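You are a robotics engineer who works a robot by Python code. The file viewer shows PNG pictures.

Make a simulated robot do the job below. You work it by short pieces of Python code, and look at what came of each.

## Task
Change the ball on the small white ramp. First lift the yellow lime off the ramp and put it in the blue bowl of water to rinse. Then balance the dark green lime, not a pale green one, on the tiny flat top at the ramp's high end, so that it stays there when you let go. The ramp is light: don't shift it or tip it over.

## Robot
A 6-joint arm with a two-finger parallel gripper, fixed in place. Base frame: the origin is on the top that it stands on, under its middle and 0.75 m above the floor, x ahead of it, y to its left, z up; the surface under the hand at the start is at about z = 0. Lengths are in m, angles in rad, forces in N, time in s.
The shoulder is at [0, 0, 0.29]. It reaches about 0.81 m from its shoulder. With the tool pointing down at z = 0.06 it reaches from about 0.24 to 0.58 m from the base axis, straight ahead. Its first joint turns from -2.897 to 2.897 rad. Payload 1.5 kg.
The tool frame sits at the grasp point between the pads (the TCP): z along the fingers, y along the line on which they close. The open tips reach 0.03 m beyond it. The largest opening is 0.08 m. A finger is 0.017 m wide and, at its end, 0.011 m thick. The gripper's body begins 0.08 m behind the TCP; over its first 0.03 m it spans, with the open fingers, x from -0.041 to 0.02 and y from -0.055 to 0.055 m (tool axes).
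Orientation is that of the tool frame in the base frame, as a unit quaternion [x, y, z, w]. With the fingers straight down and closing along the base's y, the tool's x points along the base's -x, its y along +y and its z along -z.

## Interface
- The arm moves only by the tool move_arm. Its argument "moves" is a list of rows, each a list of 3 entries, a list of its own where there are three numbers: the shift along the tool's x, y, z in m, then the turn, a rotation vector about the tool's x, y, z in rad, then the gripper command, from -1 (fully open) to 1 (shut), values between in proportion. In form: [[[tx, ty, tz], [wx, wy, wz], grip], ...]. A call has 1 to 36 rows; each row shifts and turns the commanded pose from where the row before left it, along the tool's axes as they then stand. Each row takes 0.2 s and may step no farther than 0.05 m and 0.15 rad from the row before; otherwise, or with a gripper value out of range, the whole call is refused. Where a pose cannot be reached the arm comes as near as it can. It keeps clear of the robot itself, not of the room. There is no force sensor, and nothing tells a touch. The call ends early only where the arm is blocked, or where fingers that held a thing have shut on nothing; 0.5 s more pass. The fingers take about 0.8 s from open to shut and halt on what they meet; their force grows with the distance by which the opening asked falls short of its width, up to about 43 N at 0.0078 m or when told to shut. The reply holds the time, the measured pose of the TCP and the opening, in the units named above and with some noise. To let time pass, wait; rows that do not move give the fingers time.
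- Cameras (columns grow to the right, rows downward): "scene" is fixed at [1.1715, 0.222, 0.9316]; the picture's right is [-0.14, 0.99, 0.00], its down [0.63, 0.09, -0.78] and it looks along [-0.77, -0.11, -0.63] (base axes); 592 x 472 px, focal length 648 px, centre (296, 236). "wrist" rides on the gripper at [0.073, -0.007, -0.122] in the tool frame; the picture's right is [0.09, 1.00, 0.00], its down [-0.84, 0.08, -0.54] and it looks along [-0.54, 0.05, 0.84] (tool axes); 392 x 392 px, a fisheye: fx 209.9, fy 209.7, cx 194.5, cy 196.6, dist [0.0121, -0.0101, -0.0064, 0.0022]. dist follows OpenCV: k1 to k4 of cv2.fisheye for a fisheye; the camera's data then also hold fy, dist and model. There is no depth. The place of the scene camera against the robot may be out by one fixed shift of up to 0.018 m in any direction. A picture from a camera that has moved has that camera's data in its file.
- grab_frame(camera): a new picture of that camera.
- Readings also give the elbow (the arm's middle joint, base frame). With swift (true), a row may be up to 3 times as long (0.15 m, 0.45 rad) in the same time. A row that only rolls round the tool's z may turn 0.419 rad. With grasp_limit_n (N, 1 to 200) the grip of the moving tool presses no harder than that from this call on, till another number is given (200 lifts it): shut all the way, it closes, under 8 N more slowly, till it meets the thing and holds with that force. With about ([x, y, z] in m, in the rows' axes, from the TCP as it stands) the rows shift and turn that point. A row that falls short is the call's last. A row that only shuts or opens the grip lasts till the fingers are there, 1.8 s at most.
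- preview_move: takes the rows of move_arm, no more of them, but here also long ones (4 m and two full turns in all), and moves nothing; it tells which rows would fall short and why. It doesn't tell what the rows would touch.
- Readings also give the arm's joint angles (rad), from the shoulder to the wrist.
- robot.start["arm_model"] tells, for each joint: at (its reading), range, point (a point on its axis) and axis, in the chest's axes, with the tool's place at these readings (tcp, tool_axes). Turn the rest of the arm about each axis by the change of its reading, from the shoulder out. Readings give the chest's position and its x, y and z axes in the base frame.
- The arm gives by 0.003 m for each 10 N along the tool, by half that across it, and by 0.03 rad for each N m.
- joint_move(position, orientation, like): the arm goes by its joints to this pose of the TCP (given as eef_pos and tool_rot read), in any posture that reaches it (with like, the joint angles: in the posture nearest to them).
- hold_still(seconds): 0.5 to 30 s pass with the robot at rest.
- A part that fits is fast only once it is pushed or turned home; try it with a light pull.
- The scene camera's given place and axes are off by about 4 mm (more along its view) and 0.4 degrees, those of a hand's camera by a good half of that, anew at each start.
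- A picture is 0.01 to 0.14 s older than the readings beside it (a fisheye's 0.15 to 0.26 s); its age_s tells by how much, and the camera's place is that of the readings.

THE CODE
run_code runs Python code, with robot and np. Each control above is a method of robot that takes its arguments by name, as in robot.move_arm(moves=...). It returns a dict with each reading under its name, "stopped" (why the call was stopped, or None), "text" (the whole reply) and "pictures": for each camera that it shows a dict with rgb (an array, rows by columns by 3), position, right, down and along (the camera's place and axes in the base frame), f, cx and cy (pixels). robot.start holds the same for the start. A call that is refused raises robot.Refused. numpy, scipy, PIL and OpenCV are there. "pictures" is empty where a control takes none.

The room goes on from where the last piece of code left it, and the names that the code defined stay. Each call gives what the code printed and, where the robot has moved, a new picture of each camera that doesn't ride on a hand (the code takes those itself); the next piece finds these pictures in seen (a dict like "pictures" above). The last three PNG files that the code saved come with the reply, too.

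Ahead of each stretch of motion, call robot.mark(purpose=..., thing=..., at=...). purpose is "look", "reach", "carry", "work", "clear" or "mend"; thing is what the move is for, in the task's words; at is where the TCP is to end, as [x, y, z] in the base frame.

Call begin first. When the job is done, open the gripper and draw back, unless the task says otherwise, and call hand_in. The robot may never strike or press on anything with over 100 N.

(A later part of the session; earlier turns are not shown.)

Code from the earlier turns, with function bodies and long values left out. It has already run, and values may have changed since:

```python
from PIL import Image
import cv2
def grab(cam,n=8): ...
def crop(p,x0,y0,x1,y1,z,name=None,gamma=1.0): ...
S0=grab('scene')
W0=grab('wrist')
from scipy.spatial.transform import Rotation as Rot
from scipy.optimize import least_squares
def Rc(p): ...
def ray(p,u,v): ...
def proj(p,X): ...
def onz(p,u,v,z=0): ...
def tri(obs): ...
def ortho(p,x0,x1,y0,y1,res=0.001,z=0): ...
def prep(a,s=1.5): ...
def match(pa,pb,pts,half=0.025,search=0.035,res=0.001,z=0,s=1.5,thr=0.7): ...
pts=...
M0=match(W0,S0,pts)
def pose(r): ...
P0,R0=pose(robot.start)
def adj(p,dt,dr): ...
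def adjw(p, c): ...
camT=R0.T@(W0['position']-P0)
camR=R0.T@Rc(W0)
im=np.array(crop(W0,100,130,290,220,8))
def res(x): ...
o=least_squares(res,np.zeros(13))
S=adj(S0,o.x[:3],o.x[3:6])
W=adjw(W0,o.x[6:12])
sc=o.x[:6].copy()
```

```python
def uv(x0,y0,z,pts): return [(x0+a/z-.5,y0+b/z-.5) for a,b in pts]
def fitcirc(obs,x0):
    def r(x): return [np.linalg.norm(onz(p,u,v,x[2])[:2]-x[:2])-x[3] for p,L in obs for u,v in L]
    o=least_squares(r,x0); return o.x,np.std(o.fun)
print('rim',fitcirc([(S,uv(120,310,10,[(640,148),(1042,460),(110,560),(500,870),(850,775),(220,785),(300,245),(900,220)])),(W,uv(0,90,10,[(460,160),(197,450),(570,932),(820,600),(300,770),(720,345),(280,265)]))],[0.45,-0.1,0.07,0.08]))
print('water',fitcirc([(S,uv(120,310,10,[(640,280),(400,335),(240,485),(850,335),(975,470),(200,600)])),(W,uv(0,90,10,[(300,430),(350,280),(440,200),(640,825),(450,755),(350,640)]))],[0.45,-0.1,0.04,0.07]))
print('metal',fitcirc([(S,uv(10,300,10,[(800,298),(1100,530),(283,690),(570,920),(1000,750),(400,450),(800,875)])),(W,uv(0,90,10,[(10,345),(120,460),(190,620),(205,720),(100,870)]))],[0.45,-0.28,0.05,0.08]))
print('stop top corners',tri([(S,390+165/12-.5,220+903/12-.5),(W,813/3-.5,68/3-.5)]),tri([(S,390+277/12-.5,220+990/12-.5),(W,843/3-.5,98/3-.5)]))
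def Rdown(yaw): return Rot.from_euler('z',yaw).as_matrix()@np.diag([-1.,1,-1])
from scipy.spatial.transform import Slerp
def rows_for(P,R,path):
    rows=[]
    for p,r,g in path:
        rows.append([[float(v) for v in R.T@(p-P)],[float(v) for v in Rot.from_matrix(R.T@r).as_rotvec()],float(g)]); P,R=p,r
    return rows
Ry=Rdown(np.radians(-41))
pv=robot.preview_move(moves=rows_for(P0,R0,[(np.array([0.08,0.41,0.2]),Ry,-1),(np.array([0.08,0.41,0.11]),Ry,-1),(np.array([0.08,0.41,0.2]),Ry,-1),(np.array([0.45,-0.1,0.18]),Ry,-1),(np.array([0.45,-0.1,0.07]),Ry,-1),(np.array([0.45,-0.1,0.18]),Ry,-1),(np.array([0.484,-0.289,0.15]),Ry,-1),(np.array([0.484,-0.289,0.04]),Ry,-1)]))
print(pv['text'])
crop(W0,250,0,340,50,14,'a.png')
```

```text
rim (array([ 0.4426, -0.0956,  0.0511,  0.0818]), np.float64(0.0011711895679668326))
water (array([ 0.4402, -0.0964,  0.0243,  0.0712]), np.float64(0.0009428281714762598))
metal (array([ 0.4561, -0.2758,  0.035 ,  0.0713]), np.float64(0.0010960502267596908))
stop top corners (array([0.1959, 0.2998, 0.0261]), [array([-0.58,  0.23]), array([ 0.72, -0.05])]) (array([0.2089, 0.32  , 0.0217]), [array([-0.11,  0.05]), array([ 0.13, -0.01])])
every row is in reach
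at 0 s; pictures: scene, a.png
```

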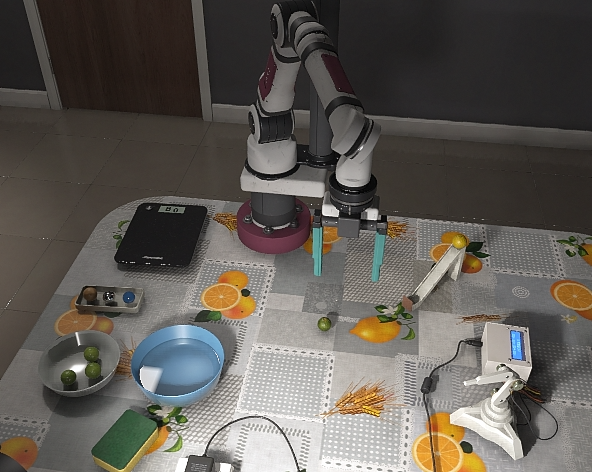

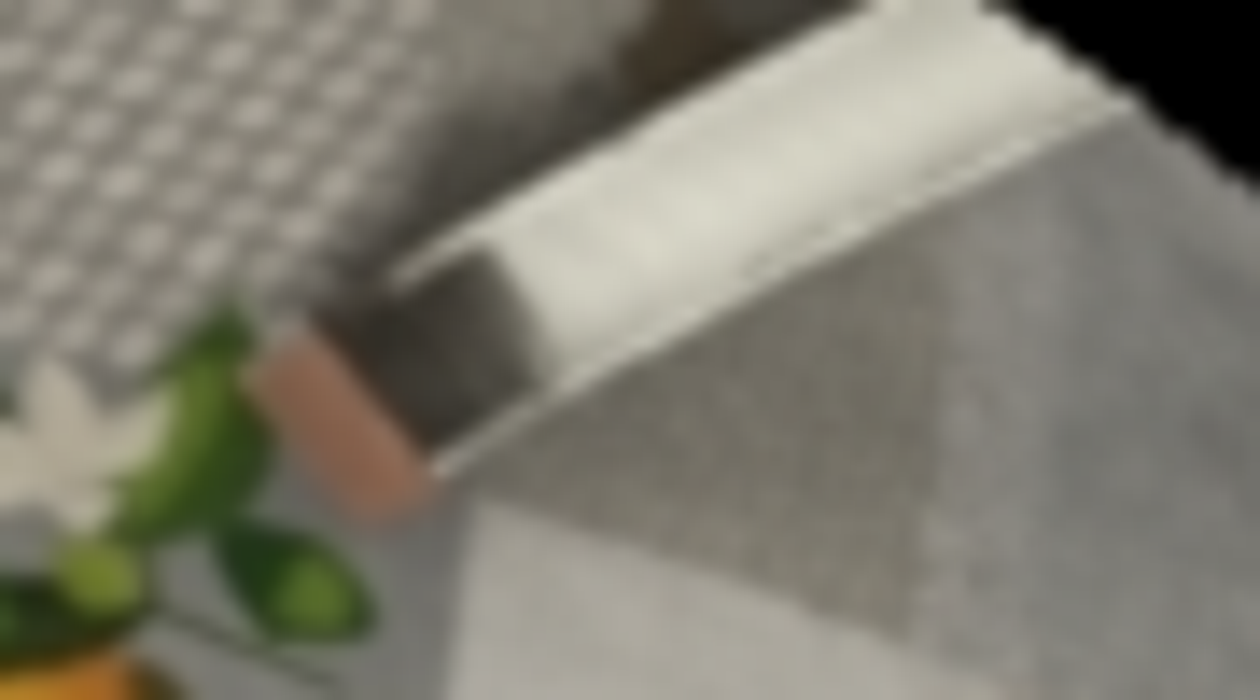

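```python
crop(S0,225,0,385,215,6,'a.png',gamma=0.6)
for z in (0.14,0.16,0.18,0.2): print(z,onz(S,272,165,z),onz(S,322,157,z))
```

```text
0.14 [-0.0656 -0.0112  0.14  ] [-0.1163  0.0975  0.14  ]
0.16 [-0.0352 -0.0056  0.16  ] [-0.0847  0.1004  0.16  ]
0.18 [-0.0048 -0.0001  0.18  ] [-0.053   0.1033  0.18  ]
0.2 [0.0256 0.0055 0.2   ] [-0.0214  0.1061  0.2   ]
at 0 s; pictures: a.png
```

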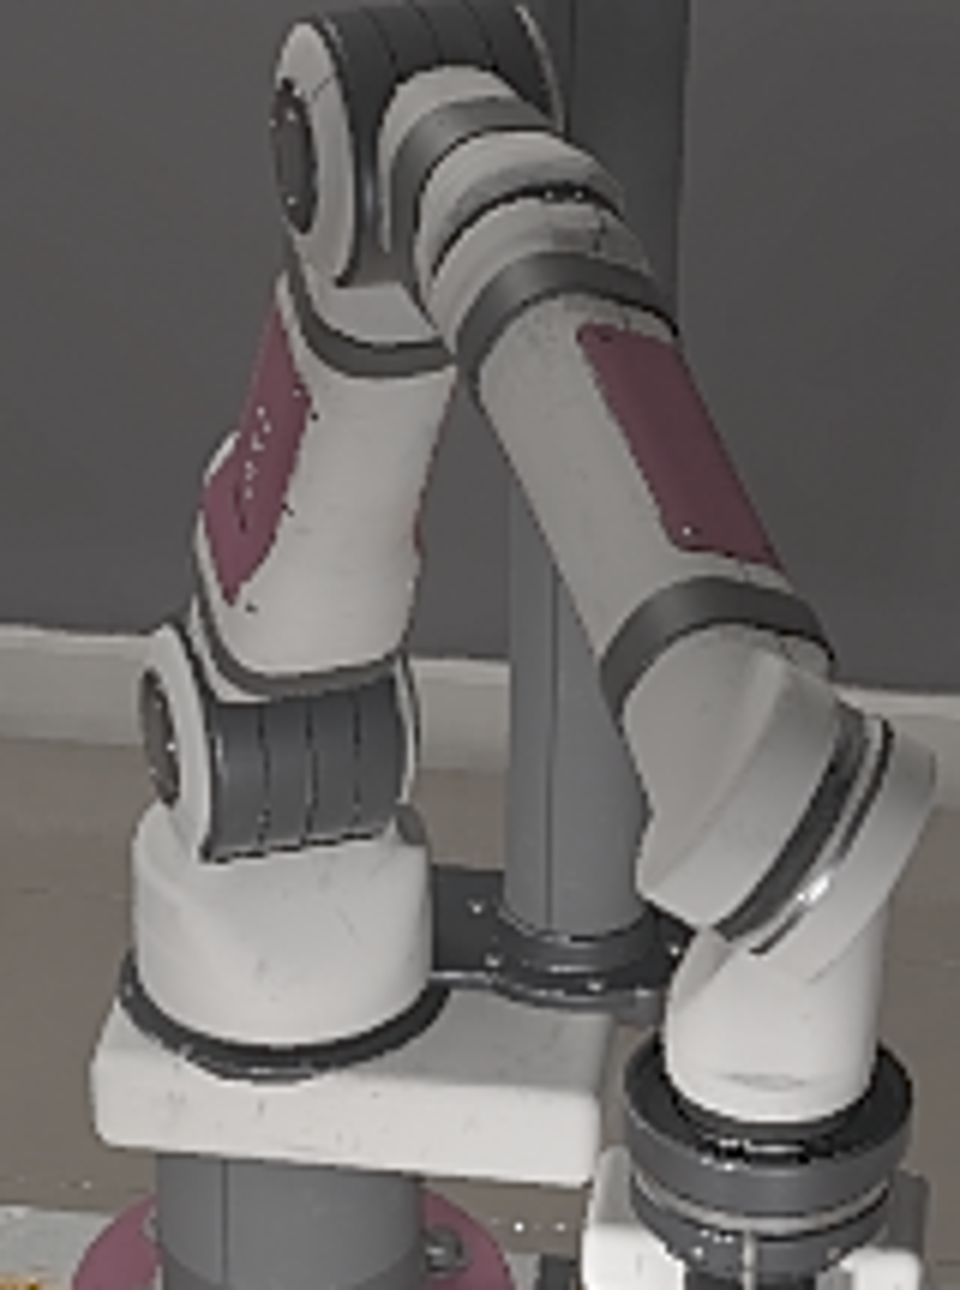

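```python
for az in (80,85,90,100,115,130):
    a=np.radians(az)
    path=[(np.array([0.42*np.cos(t),0.42*np.sin(t),0.2]),Rdown(t-np.radians(100)),-1) for t in np.linspace(0.8,a,6)]
    print(az,robot.preview_move(moves=rows_for(P0,R0,path))['text'])
for z in (0.16,0.17): print([onz(S,*q,z) for q in uv(225,0,6,[(90,1065),(600,1105),(610,1015),(283,1010),(578,965),(578,1010),(435,975),(440,870)])])
```

```text
80 every row is in reach
85 would fall short: row 6 (row 6: the arm would meet the robot's body; short by 0.014 m and 0.035 rad; no clear posture reaches the last pose from here; it does with the tool turned by [-0.122, 0.227, 0.0] rad about the base axes)
90 would fall short: row 6 (row 6: the arm would meet the robot's body; short by 0.051 m and 0.122 rad; no clear posture reaches the last pose from here; it does with the tool turned by [0.052, 0.262, 0.0] rad about the base axes)
100 would fall short: row 5, 6 (row 5: the arm would meet the robot's body; short by 0.047 m and 0.105 rad; no clear posture reaches the last pose from here)
115 would fall short: row 4, 5, 6 (row 4: the arm would meet the robot's body; short by 0.031 m and 0.07 rad; no clear posture reaches the last pose from here)
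130 would fall short: row 4, 5, 6 (row 4: the arm would meet the robot's body; short by 0.099 m and 0.227 rad; no clear posture reaches the last pose from here; it does with the tool turned by [0.262, -0.454, 0.0] rad about the base axes)
[array([ 0.022, -0.067,  0.16 ]), array([0.0198, 0.1173, 0.16  ]), array([-0.0385,  0.1147,  0.16  ]), array([-0.0238, -0.0044,  0.16  ]), array([-0.0704,  0.0993,  0.16  ]), array([-0.0401,  0.1027,  0.16  ]), array([-0.0556,  0.0475,  0.16  ]), array([-0.13  ,  0.0389,  0.16  ])]
[array([ 0.0365, -0.0634,  0.17  ]), array([0.0343, 0.1185, 0.17  ]), array([-0.0233,  0.116 ,  0.17  ]), array([-0.0088, -0.0017,  0.17  ]), array([-0.0548,  0.1008,  0.17  ]), array([-0.0248,  0.1041,  0.17  ]), array([-0.0402,  0.0496,  0.17  ]), array([-0.1136,  0.0412,  0.17  ])]
at 0 s; pictures: scene
```

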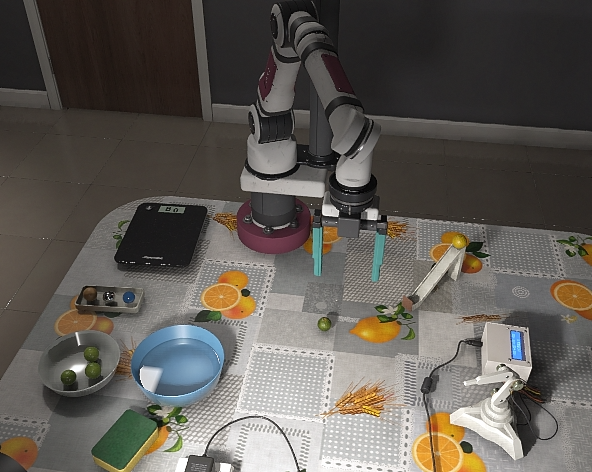

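```python
CT=np.array([0.073,-0.007,-0.122])
def g_of(gap): return float(np.clip(1-2*gap/0.08,-1,1))
cmd=dict(P=np.array([0.388,0.1885,0.2672]),R=R0.copy(),g=-1.0)
log=[]
def ease(t): return 0.5-0.5*np.cos(np.pi*t)
def plan(P,R=None,gap=None,n=None,via=None,g=None,vmax=0.047):
    P=np.array(P,float); R=cmd['R'] if R is None else R
    g1=cmd['g'] if gap is None else g_of(gap)
    if g is not None: g1=g
    ctrl=[cmd['P']]+[np.array(v,float) for v in (via or [])]+[P]
    def bez(t):
        c=list(ctrl)
        while len(c)>1: c=[(1-t)*a+t*b for a,b in zip(c[:-1],c[1:])]
        return c[0]
    ts=np.linspace(0,1,400); C=np.array([bez(t) for t in ts]); L=np.r_[0,np.cumsum(np.linalg.norm(np.diff(C,axis=0),axis=1))]
    ang=Rot.from_matrix(cmd['R'].T@R).magnitude()
    n=max(n or 1,int(np.ceil(np.pi/2*max(L[-1]/vmax,ang/0.14))))
    sl=Slerp([0,1],Rot.from_matrix([cmd['R'],R])); path=[]
    for i in range(1,n+1):
        s=min(1.0,ease(i/n)); t=np.interp(s*L[-1],L,ts) if L[-1]>1e-9 else s
        path.append((bez(t),sl(s).as_matrix(),g1))
    return path
def run(path,**kw):
    r=robot.move_arm(moves=rows_for(cmd['P'],cmd['R'],path),**kw)
    cmd['P'],cmd['R'],cmd['g']=path[-1]
    P,R=pose(r); log.append((cmd['P'].copy(),cmd['R'].copy(),r))
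    print('stopped',r['stopped'],'t',r['clock'],'pos',P,'err',P-cmd['P'],'rot err',Rot.from_matrix(R@cmd['R'].T).as_rotvec(),'gap',r['finger_gap'],r['joint angles'])
    return r
robot.mark(purpose='reach',thing='yellow lime',at=[0.08,0.41,0.11])
r1=run(plan([0.085,0.406,0.185],Rdown(np.radians(-39)),gap=0.052,via=[[0.17,0.38,0.25]]))
W1=grab('wrist'); S1=grab('scene')
print(W1['position']-cmd['R']@CT, W1['pos_sd'], r1['pictures'].keys())
crop(W1,0,0,392,392,3,'a.png')
```

```text
stopped None t 3.0 pos [0.085  0.4071 0.1856] err [0.     0.0011 0.0006] rot err [ 0.0006 -0.0044  0.0018] gap 0.0521 [-1.367, 0.483, 0.0, 1.681, -0.316, 1.143, 1.737]
[0.0848 0.4055 0.1839] [0. 0. 0.] dict_keys([])
at 3 s; pictures: scene, a.png
```

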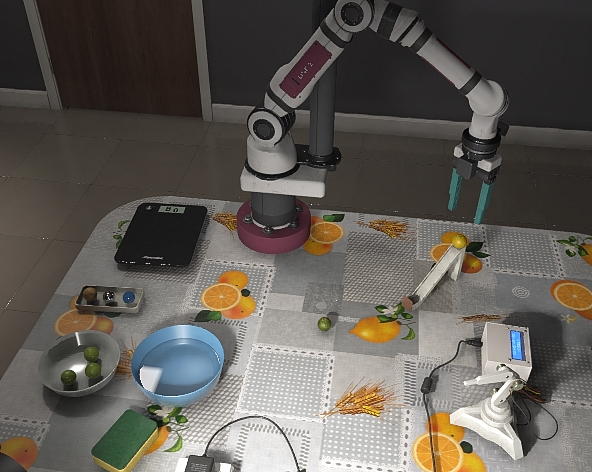

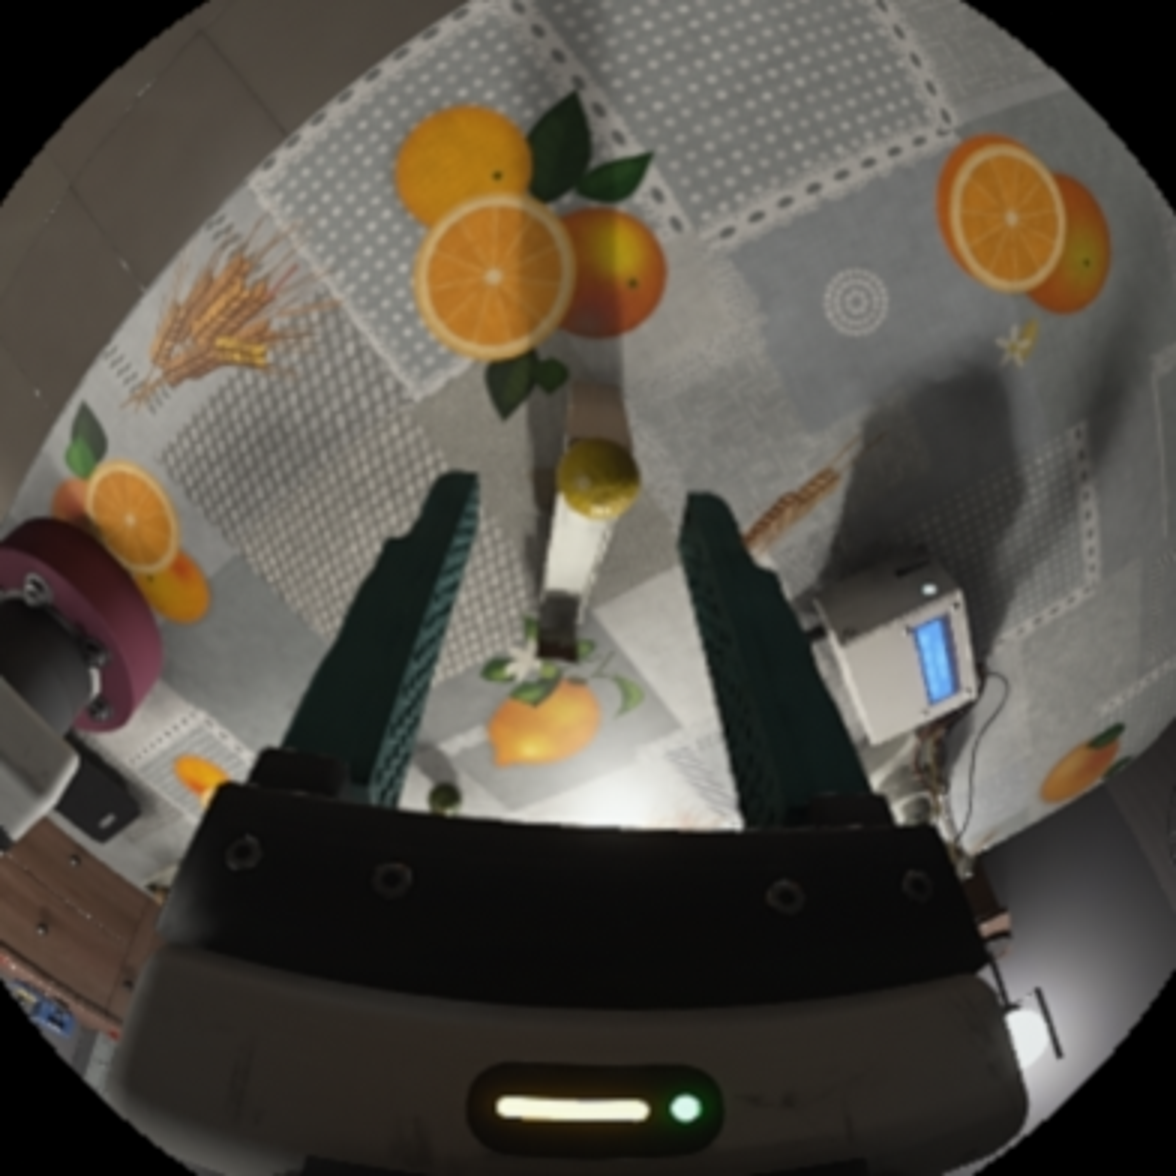

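```python
crop(W1,160,110,240,230,10,'a.png',gamma=0.7)
crop(S1,430,150,510,290,9,'b.png',gamma=0.8)
Sa=adj(S1,sc[:3],sc[3:]); Sb=adj(S0,sc[:3],sc[3:])
a=ortho(Sb,-0.1,0.4,0.0,0.8); b=ortho(W1,-0.1,0.4,0.0,0.8)
Image.fromarray(np.clip(np.vstack([a,b]),0,255).astype(np.uint8)).save('c.png')
wc=o.x[6:12].copy()
print(tri([(Sb,390+835/12-.5,220+257/12-.5),(adjw(W1,wc),598/3-.5,478/3-.5)]))
P1,R1=pose(r1); print(R1.T@(W1['position']-P1),(R1.T@Rc(W1)).T)
```

```text
(array([0.0995, 0.4049, 0.102 ]), [array([0.07, 0.02]), array([-0.14,  0.05])])
[ 0.0718 -0.0078 -0.1205] [[ 0.0944  0.9955 -0.0003]
 [-0.8372  0.0792 -0.5411]
 [-0.5387  0.0513  0.841 ]]
at 3 s; pictures: a.png, b.png, c.png
```

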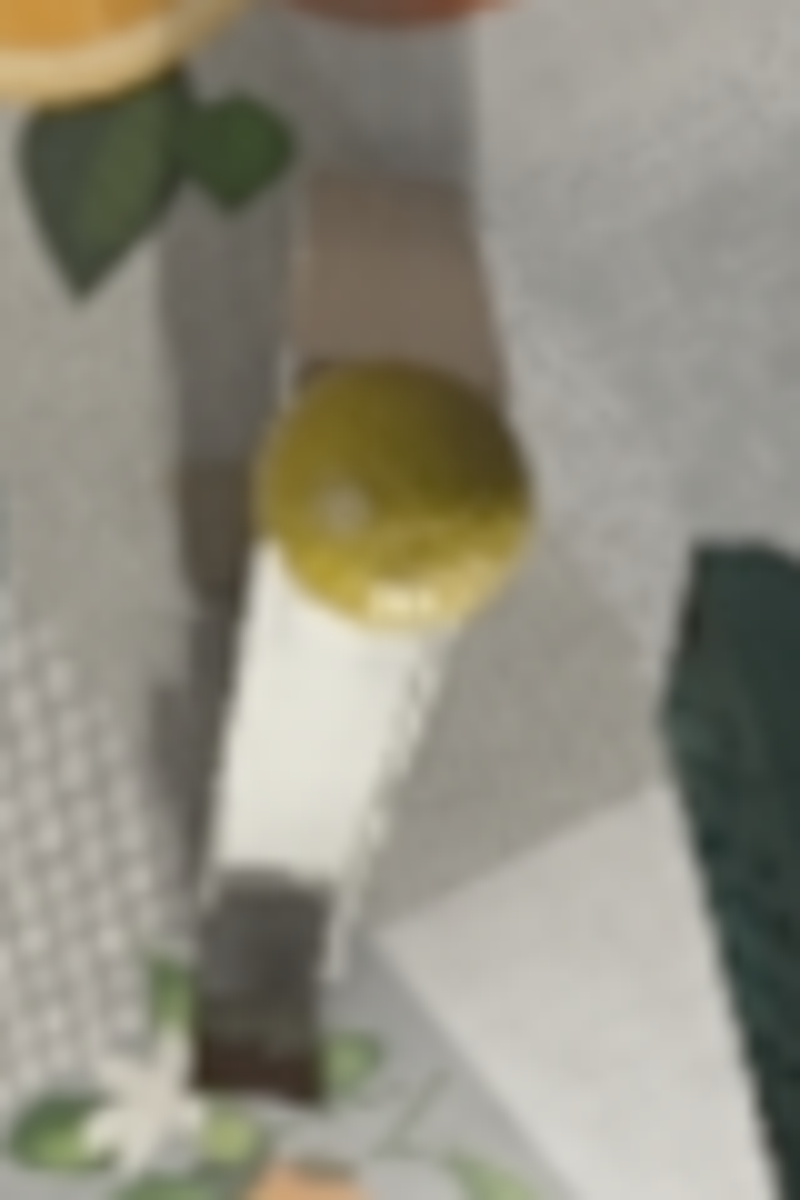

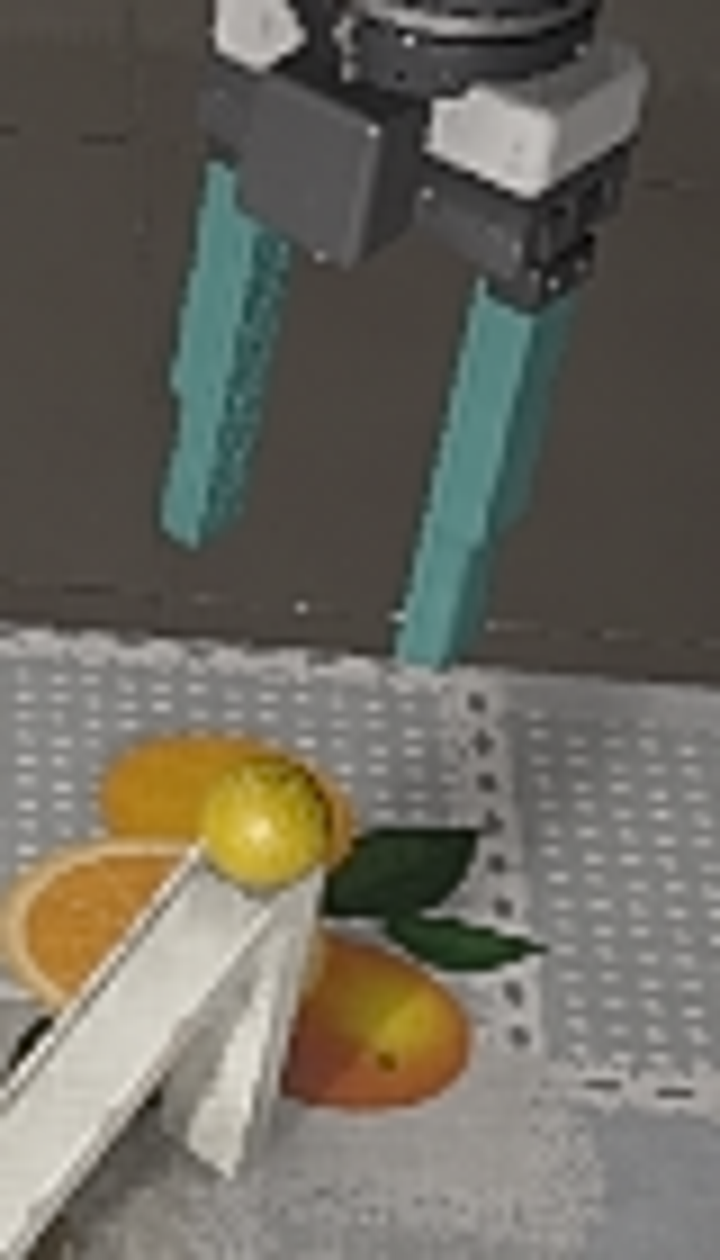

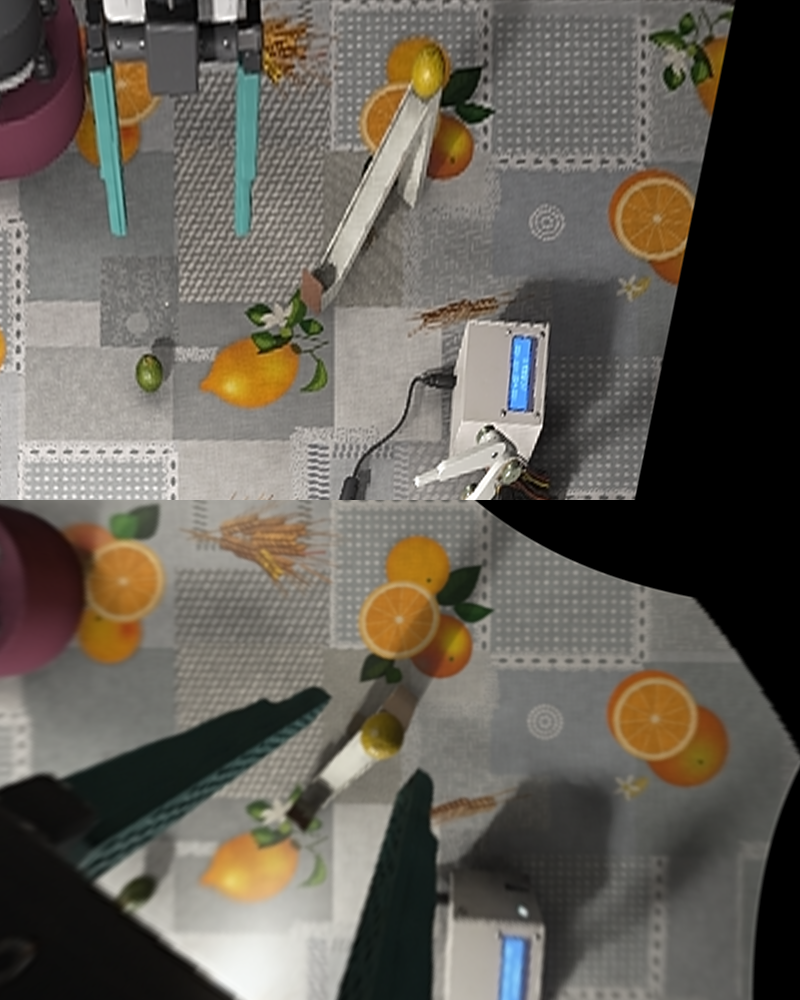

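```python
pts1=[(0.12,0.545),(0.118,0.655),(0.187,0.63),(0.06,0.64),(0.06,0.52),(0.005,0.475),(0.21,0.46),(-0.06,0.26),(-0.02,0.125),(0.035,0.115),(0.275,0.24),(0.28,0.30),(0.225,0.262),(0.05,0.32),(0.05,0.175),(0.06,0.58),(0.0,0.64),(-0.03,0.33)]
M1=match(adjw(W1,wc),Sa,pts1,half=0.022,search=0.006)
for m in M1: print(np.round(m[:5],4))
pts0=[q for q in pts if q not in[(0.16,-0.06),(0.2,0.18)]]
M0=match(adjw(W0,wc),Sa,pts0,half=0.022,search=0.005)
crop(W1,135,145,255,195,12,'a.png',gamma=0.6)
crop(W0,120,145,265,195,10,'b.png',gamma=0.6)
```

```text
[ 0.12    0.545  -0.001   0.0006  0.9144]
[ 0.118   0.655  -0.0019 -0.      0.7186]
[ 0.187   0.63   -0.0012  0.0015  0.9489]
[ 0.06    0.64   -0.0018  0.0009  0.9598]
[ 0.06    0.52   -0.0013  0.0003  0.9343]
[ 0.005   0.475  -0.0011  0.0001  0.9656]
[ 0.21    0.46    0.0006 -0.0013  0.757 ]
[-0.06    0.26   -0.0004 -0.0012  0.7414]
[-0.02    0.125   0.0003 -0.0018  0.8893]
[ 0.035   0.115   0.0005 -0.0016  0.9561]
[ 0.275   0.24    0.0024 -0.0021  0.813 ]
[ 0.28    0.3     0.0021 -0.0008  0.9358]
[ 0.225   0.262   0.0017 -0.0011  0.9162]
[ 0.05    0.32   -0.0002 -0.0009  0.886 ]
[ 0.05    0.175   0.0006 -0.0021  0.8651]
[ 0.06    0.58   -0.0015  0.0004  0.9315]
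[-0.03    0.33   -0.0005 -0.0007  0.8653]
at 3 s; pictures: a.png, b.png
```

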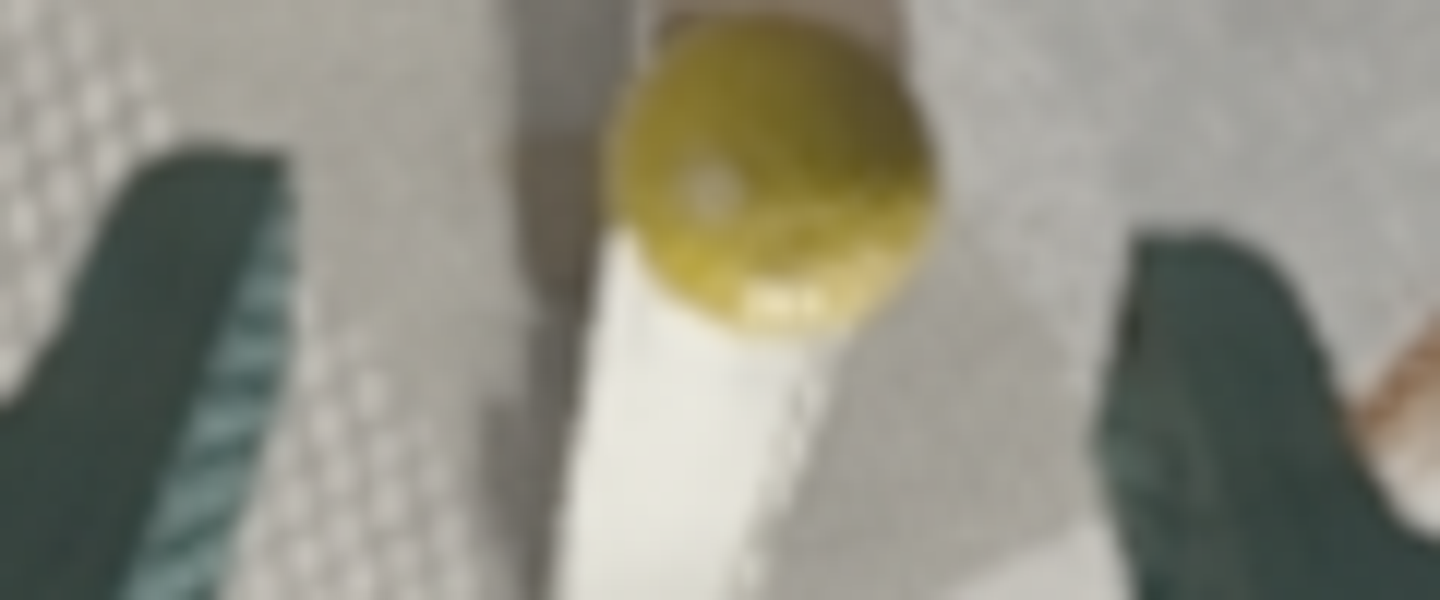

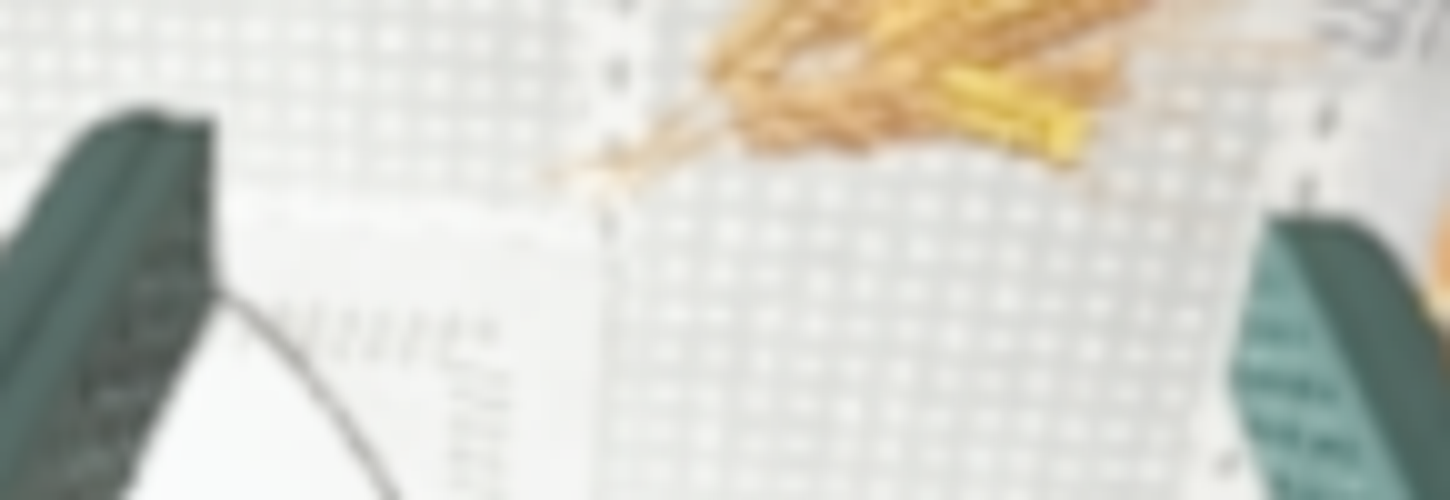

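```python
CR=Rot.from_matrix([R0.T@Rc(W0),R1.T@Rc(W1)]).mean().as_matrix()
def toolpose(Wp):
    R=Rc(Wp)@CR.T; return Wp['position']-R@CT,R
for Wp,R in((W0,Rdown(0)),(W1,Rdown(np.radians(-39)))):
    print(toolpose(Wp)[0],Rot.from_matrix(toolpose(Wp)[1]@R.T).as_rotvec())
tips={0:(0.08,uv(120,145,10,[(217,118),(216,295),(1267,215),(1230,385)])),1:(0.0521,uv(135,145,12,[(290,153),(298,365),(1133,235),(1095,440)]))}
def camat(P,R,c):
    q=dict(W0); q['position']=P+R@(CT+c[:3]); Rr=R@Rot.from_rotvec(c[3:6]).as_matrix()@CR
    q['right'],q['down'],q['along']=Rr.T; return q
Ws=[W0,W1]; Ms=[M0,M1]; WW=[]; PTS={}
PTS['yellow']=[('S',*uv(390,220,12,[(835,257)])[0]),(1,*uv(135,145,12,[(773,178)])[0])]
stips=[(0,[-0.007,-0.045,0.03],(317.2,275.4)),(0,[-0.007,0.045,0.03],(374.5,281.4)),(1,[-0.0085,-0.026,0.03],uv(430,150,9,[(195,548)])[0]),(1,[-0.0085,0.026,0.03],uv(430,150,9,[(396,660)])[0])]
def unpack(x):
    S=adj(S1,x[:3],x[3:6]); T=[];C=[]
    for i,Wp in enumerate(Ws):
        P,R=toolpose(Wp); e=x[16+6*i:22+6*i]; P=P+e[:3]; R=Rot.from_rotvec(e[3:]).as_matrix()@R
        T.append((P,R)); c=camat(P,R,x[6:12]); c['rgb']=Wp['rgb']; C.append(c)
    return S,T,C
def res(x):
    S,T,C=unpack(x); r=[]
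    for i,M in enumerate(Ms):
        for m in M: r+=list((proj(S,onz(C[i],*m[5],x[12]))-m[6])/0.25)
    for i,j,M in WW:
        for m in M: r+=list((proj(C[j],onz(C[i],*m[5],x[12]))-m[6])/0.25)
    for i,(gap,L) in tips.items():
        for (sx,sy),q in zip([(1,-1),(-1,-1),(1,1),(-1,1)],L):
            r+=list((proj(C[i],T[i][0]+T[i][1]@[sx*(0.0085+x[13]),sy*(gap/2+x[14]),0.03+x[15]])-q)/0.5)
    for i,t,q in stips: r+=list((proj(S,T[i][0]+T[i][1]@(np.array(t)+[0,0,x[15]]))-q)/0.7)
    for k,L in PTS.items():
        ob=[(S if a=='S' else C[a],u,v) for a,u,v in L]; X,_=tri(ob)
        for p,u,v in ob: r+=list((proj(p,X)-[u,v])/0.3)
    r+=list(x[:3]/0.011)+list(x[3:6]/0.005)+list(x[6:9]/0.002)+list(x[9:12]/0.004)+[x[12]/0.001,x[13]/0.001,x[14]/0.001,x[15]/0.001]
    for i in range(len(Ws)): r+=list(x[16+6*i:19+6*i]/0.0006)+list(x[19+6*i:22+6*i]/0.002)
    return np.array(r)
def solve():
    global o,S,T,C
    o=least_squares(res,np.zeros(16+6*len(Ws)),loss='soft_l1',f_scale=2,x_scale=0.001); S,T,C=unpack(o.x)
    print('cost',o.cost,len(o.fun),'\nscene',o.x[:6],'\nmount',o.x[6:12],'\nmisc',o.x[12:16],'\n',o.x[16:].reshape(-1,6))
    for k,L in PTS.items(): print(k,tri([(S if a=='S' else C[a],u,v) for a,u,v in L]))
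solve()
print('stop',tri([(S,390+165/12-.5,220+903/12-.5),(C[1],*uv(160,110,10,[(193,1090)])[0])]),tri([(S,390+277/12-.5,220+990/12-.5),(C[1],*uv(160,110,10,[(322,1105)])[0])]))
print('back top',tri([(S,390+912/12-.5,220+315/12-.5),(C[1],*uv(160,110,10,[(510,385)])[0])]))
print('back foot',[onz(C[1],*q) for q in uv(160,110,10,[(305,172),(470,185)])])
```

```text
[0.3879 0.1877 0.2665] [ 0.0029  0.0003 -0.0015]
[0.0853 0.4058 0.184 ] [ 0.0009 -0.0025  0.0033]
cost 24.205288025210844 126 
scene [-0.0102 -0.0068  0.0146  0.0039  0.0005 -0.0014] 
mount [-0.001   0.0011  0.001   0.0018 -0.0058 -0.005 ] 
misc [-0.001  -0.0007  0.0015 -0.0012] 
 [[-0.0002  0.0002 -0.0002 -0.0014  0.0007 -0.001 ]
 [ 0.0002 -0.0002  0.0005 -0.0003 -0.0024  0.0013]]
yellow (array([0.1011, 0.4025, 0.101 ]), [array([-0.04, -0.01]), array([ 0.07, -0.03])])
stop (array([0.2008, 0.2992, 0.0285]), [array([0.32, 0.19]), array([-0.4 ,  0.14])]) (array([0.2167, 0.3167, 0.0273]), [array([-0.35, -0.18]), array([ 0.42, -0.14])])
back top (array([0.1008, 0.4176, 0.0896]), [array([0.1 , 0.03]), array([-0.19,  0.06])])
back foot [array([0.087 , 0.3984, 0.    ]), array([0.1019, 0.4177, 0.    ])]
at 3 s; pictures: none, as the robot has not moved
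```

```python
RY=Rdown(np.radians(-41.3))
robot.mark(purpose='reach',thing='yellow lime',at=[0.101,0.4025,0.123])
r2=run(plan([0.1008,0.4027,0.146],RY,gap=0.046,n=5,via=[[0.099,0.403,0.17]]))
W2=grab('wrist'); S2=grab('scene')
print(toolpose(W2)[0],Rot.from_matrix(toolpose(W2)[1]@RY.T).as_rotvec())
crop(W2,135,120,255,240,10,'a.png',gamma=0.6)
crop(S2,430,190,500,290,12,'b.png',gamma=0.8)
```

```text
stopped None t 4.5 pos [0.1025 0.4053 0.1451] err [ 0.0017  0.0026 -0.0009] rot err [ 0.     -0.      0.0014] gap 0.0463 [-1.325, 0.557, 0.0, 1.721, -0.271, 1.011, 1.777]
[0.1005 0.4032 0.1441] [ 0.0003 -0.0003 -0.0021]
at 4 s; pictures: scene, a.png, b.png
```

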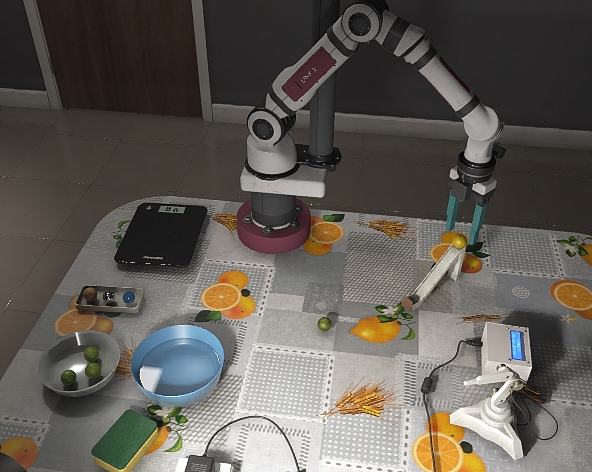

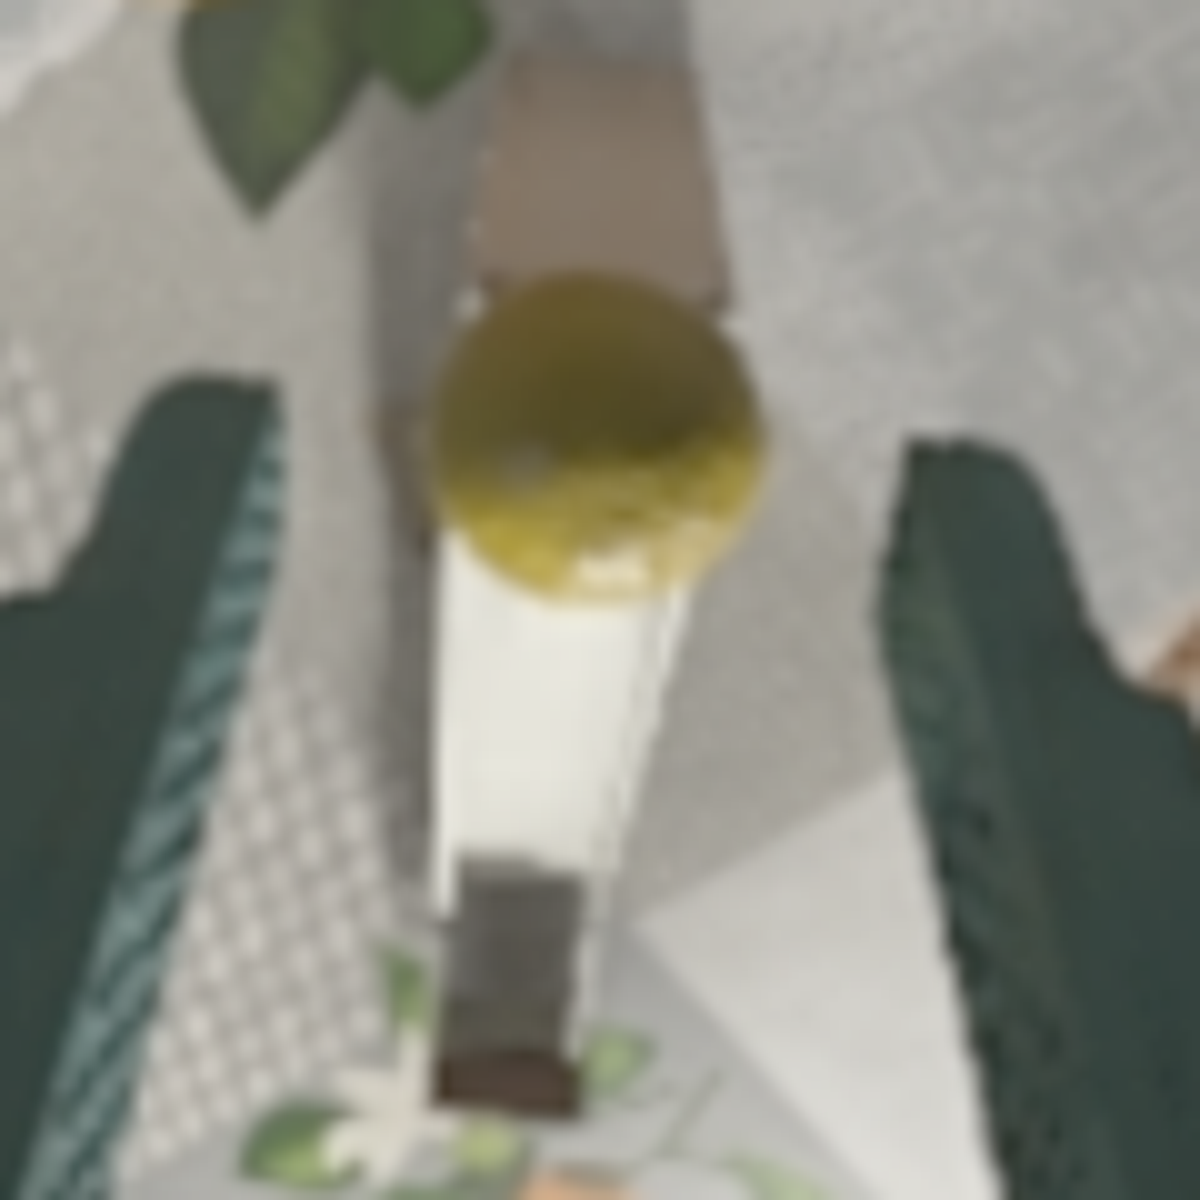

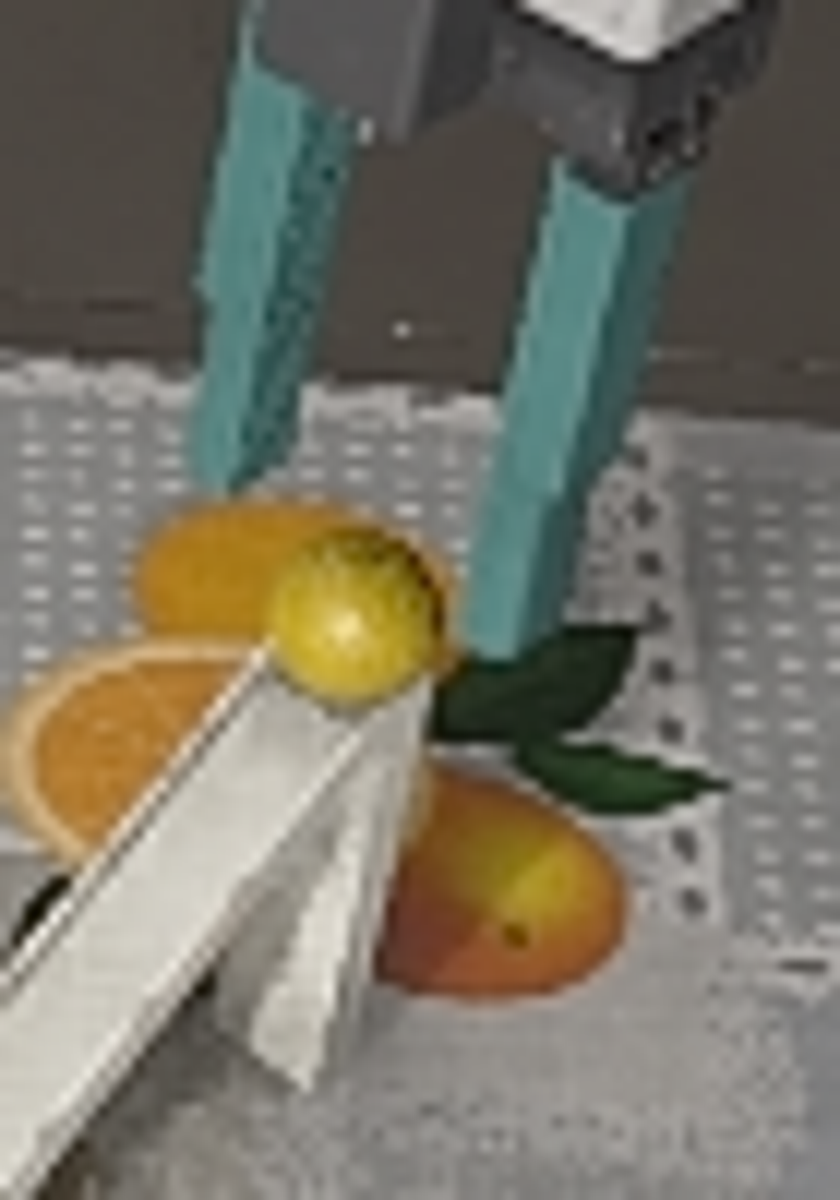

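```python
def grid_vis(cams,x0,x1,y0,y1,step,bad=None):
    out=[]
    for x in np.arange(x0,x1,step):
        for y in np.arange(y0,y1,step):
            ok=True
            for c in cams:
                for dx in(-.022,0,.022):
                    for dy in (-.022,0,.022):
                        u,v=proj(c,[x+dx,y+dy,0])
                        if not(5<u<386 and 5<v<250) or np.hypot(u-194.5,v-196.6)>225: ok=False
                        if v>150 and abs(u-195)<62+(v-150)*0.55: ok=False
            if bad is not None and bad(x,y): ok=False
            if ok: out.append((x,y))
    return out
def bad(x,y):
    d=np.array([x,y])-[0.095,0.408]; a=np.array([0.752,-0.659]); s=np.clip(d@a,0,0.16)
    return np.linalg.norm(d-s*a)<0.045 or x<-0.07 or np.hypot(x,y)<0.115 or (x>0.25 and y>0.42) or y>0.75
def addview(Wp,prev=(),ptsS=None):
    Ws.append(Wp); i=len(Ws)-1
    c=camat(*toolpose(Wp),o.x[6:12]); c['rgb']=Wp['rgb']
    vis=lambda q: len(grid_vis([c],q[0],q[0]+.001,q[1],q[1]+.001,1))>0
    Ms.append(match(c,S,[q for q in (ptsS or pts1) if vis(q)],half=0.022,search=0.004,thr=0.8,z=0))
    for j in prev:
        M=match(C[j],c,grid_vis([C[j],c],-0.06,0.3,0.1,0.75,0.04,bad),half=0.02,search=0.004,thr=0.9); WW.append((j,i,M)); print(j,i,len(M))
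    return i
i=addview(W2,[1])
tips[2]=(0.046,uv(135,120,10,[(278,382),(287,555),(908,440),(875,610)]))
PTS['yellow'].append((2,*uv(135,120,10,[(598,438)])[0]))
stips+= [(2,[-0.0085,-0.023,0.03],uv(430,190,12,[(228,497)])[0]),(2,[-0.0085,0.023,0.03],uv(430,190,12,[(462,652)])[0])]
solve()
Y,_=tri([(S if a=='S' else C[a],u,v) for a,u,v in PTS['yellow']])
print('in tool',T[2][1].T@(Y-T[2][0]),'diam',33.6/209.9*np.linalg.norm(Y-C[2]['position']), T[2][0])
```

```text
1 2 54
cost 50.81497311375406 274 
scene [-0.0113 -0.0073  0.0134  0.004   0.0006 -0.0021] 
mount [-0.0014  0.0011  0.0016  0.0018 -0.0053 -0.0045] 
misc [-0.0007 -0.0008  0.0014 -0.001 ] 
 [[-0.0002  0.0003  0.0001 -0.0012  0.0009 -0.0011]
 [ 0.0004  0.      0.0011 -0.0003 -0.0033  0.0014]
 [-0.0002 -0.0004 -0.0009 -0.0001  0.0004 -0.0002]]
yellow (array([0.1015, 0.4027, 0.101 ]), [array([0.02, 0.01]), array([ 0.16, -0.24]), array([-0.25,  0.32])])
in tool [-0.0009  0.0007  0.0422] diam 0.028517916150275425 [0.1003 0.4028 0.1432]
at 4 s; pictures: none, as the robot has not moved
```

```python
r3=run(plan(cmd['P']+RY@[-0.0009,0.0007,0.020],RY,n=4))
W3=grab('wrist'); S3=grab('scene'); PG=cmd['P'].copy()
print(PG,toolpose(W3)[0],Rot.from_matrix(toolpose(W3)[1]@RY.T).as_rotvec())
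crop(W3,135,120,255,240,10,'a.png',gamma=0.6)
crop(S3,430,190,500,290,12,'b.png',gamma=0.8)
```

```text
stopped None t 5.6 pos [0.1025 0.4056 0.1263] err [0.0006 0.003  0.0003] rot err [-0.0007 -0.0019  0.0014] gap 0.0463 [-1.321, 0.595, 0.0, 1.731, -0.253, 0.949, 1.792]
[0.1019 0.4026 0.126 ] [0.1033 0.4038 0.1251] [-0.0012  0.0007 -0.0019]
at 6 s; pictures: scene, a.png, b.png
```

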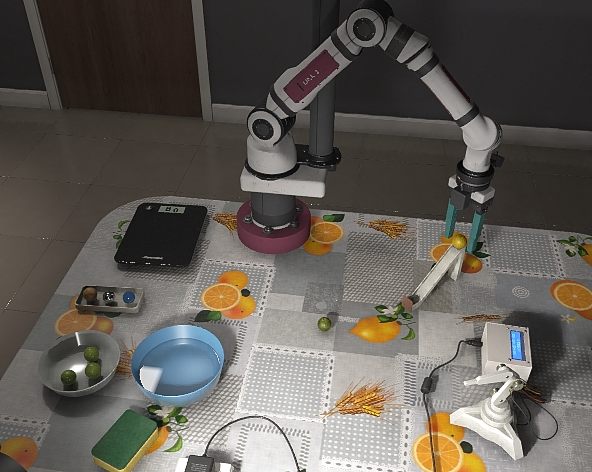

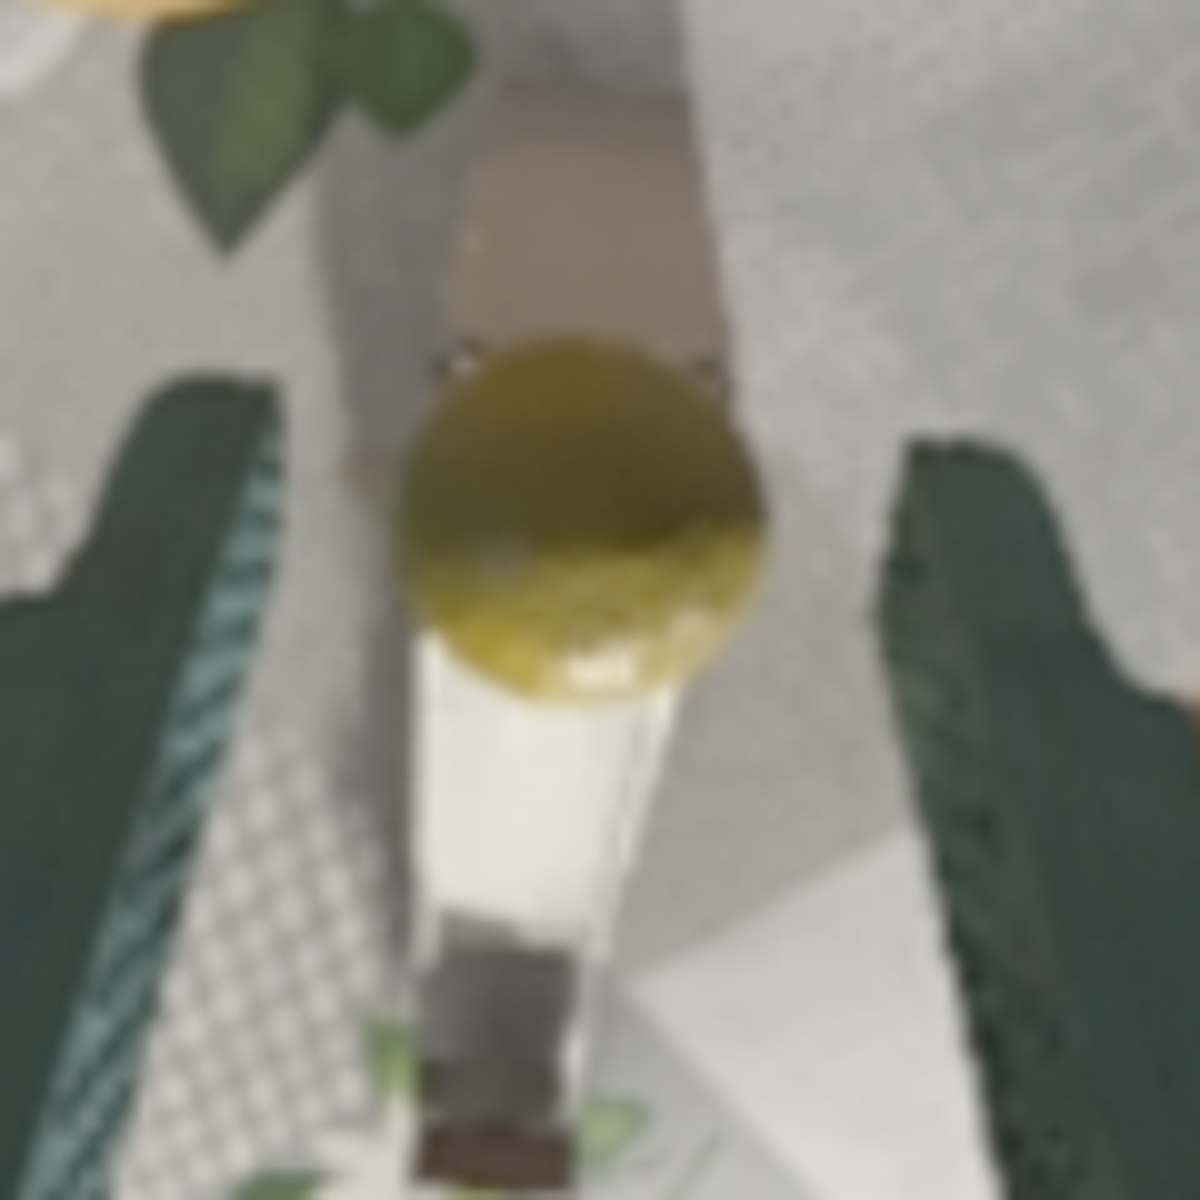

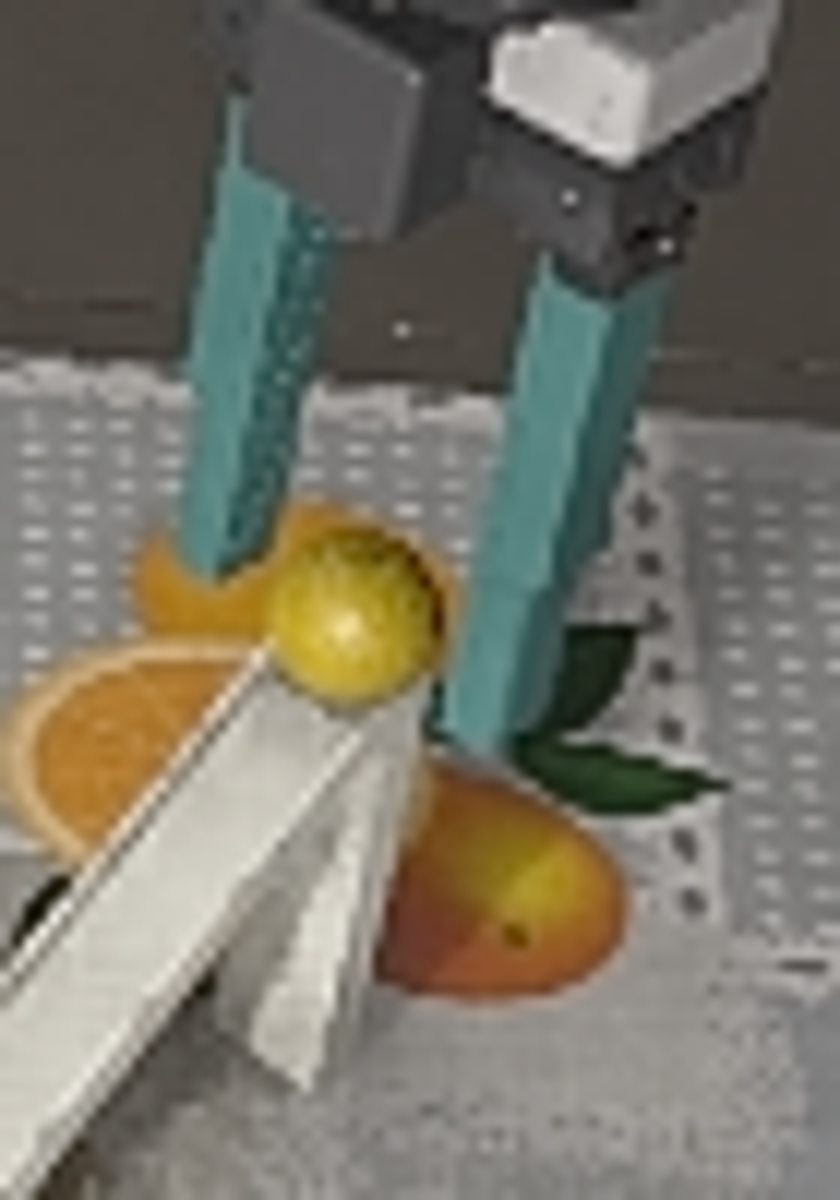

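```python
r4=run([(cmd['P'],RY,1.0)],grasp_limit_n=6)
W4=grab('wrist'); S4=grab('scene')
print(toolpose(W4)[0],Rot.from_matrix(toolpose(W4)[1]@RY.T).as_rotvec())
crop(W4,135,120,255,240,10,'a.png',gamma=0.6)
crop(S4,430,190,500,290,12,'b.png',gamma=0.8)
```

```text
stopped None t 8.2 pos [0.1026 0.4056 0.126 ] err [0.0007 0.003  0.    ] rot err [ 0.0012 -0.0026 -0.0012] gap 0.0268 [-1.321, 0.595, 0.0, 1.733, -0.253, 0.948, 1.794]
[0.1033 0.4038 0.1249] [-0.0008  0.0006 -0.0021]
at 8 s; pictures: scene, a.png, b.png
```

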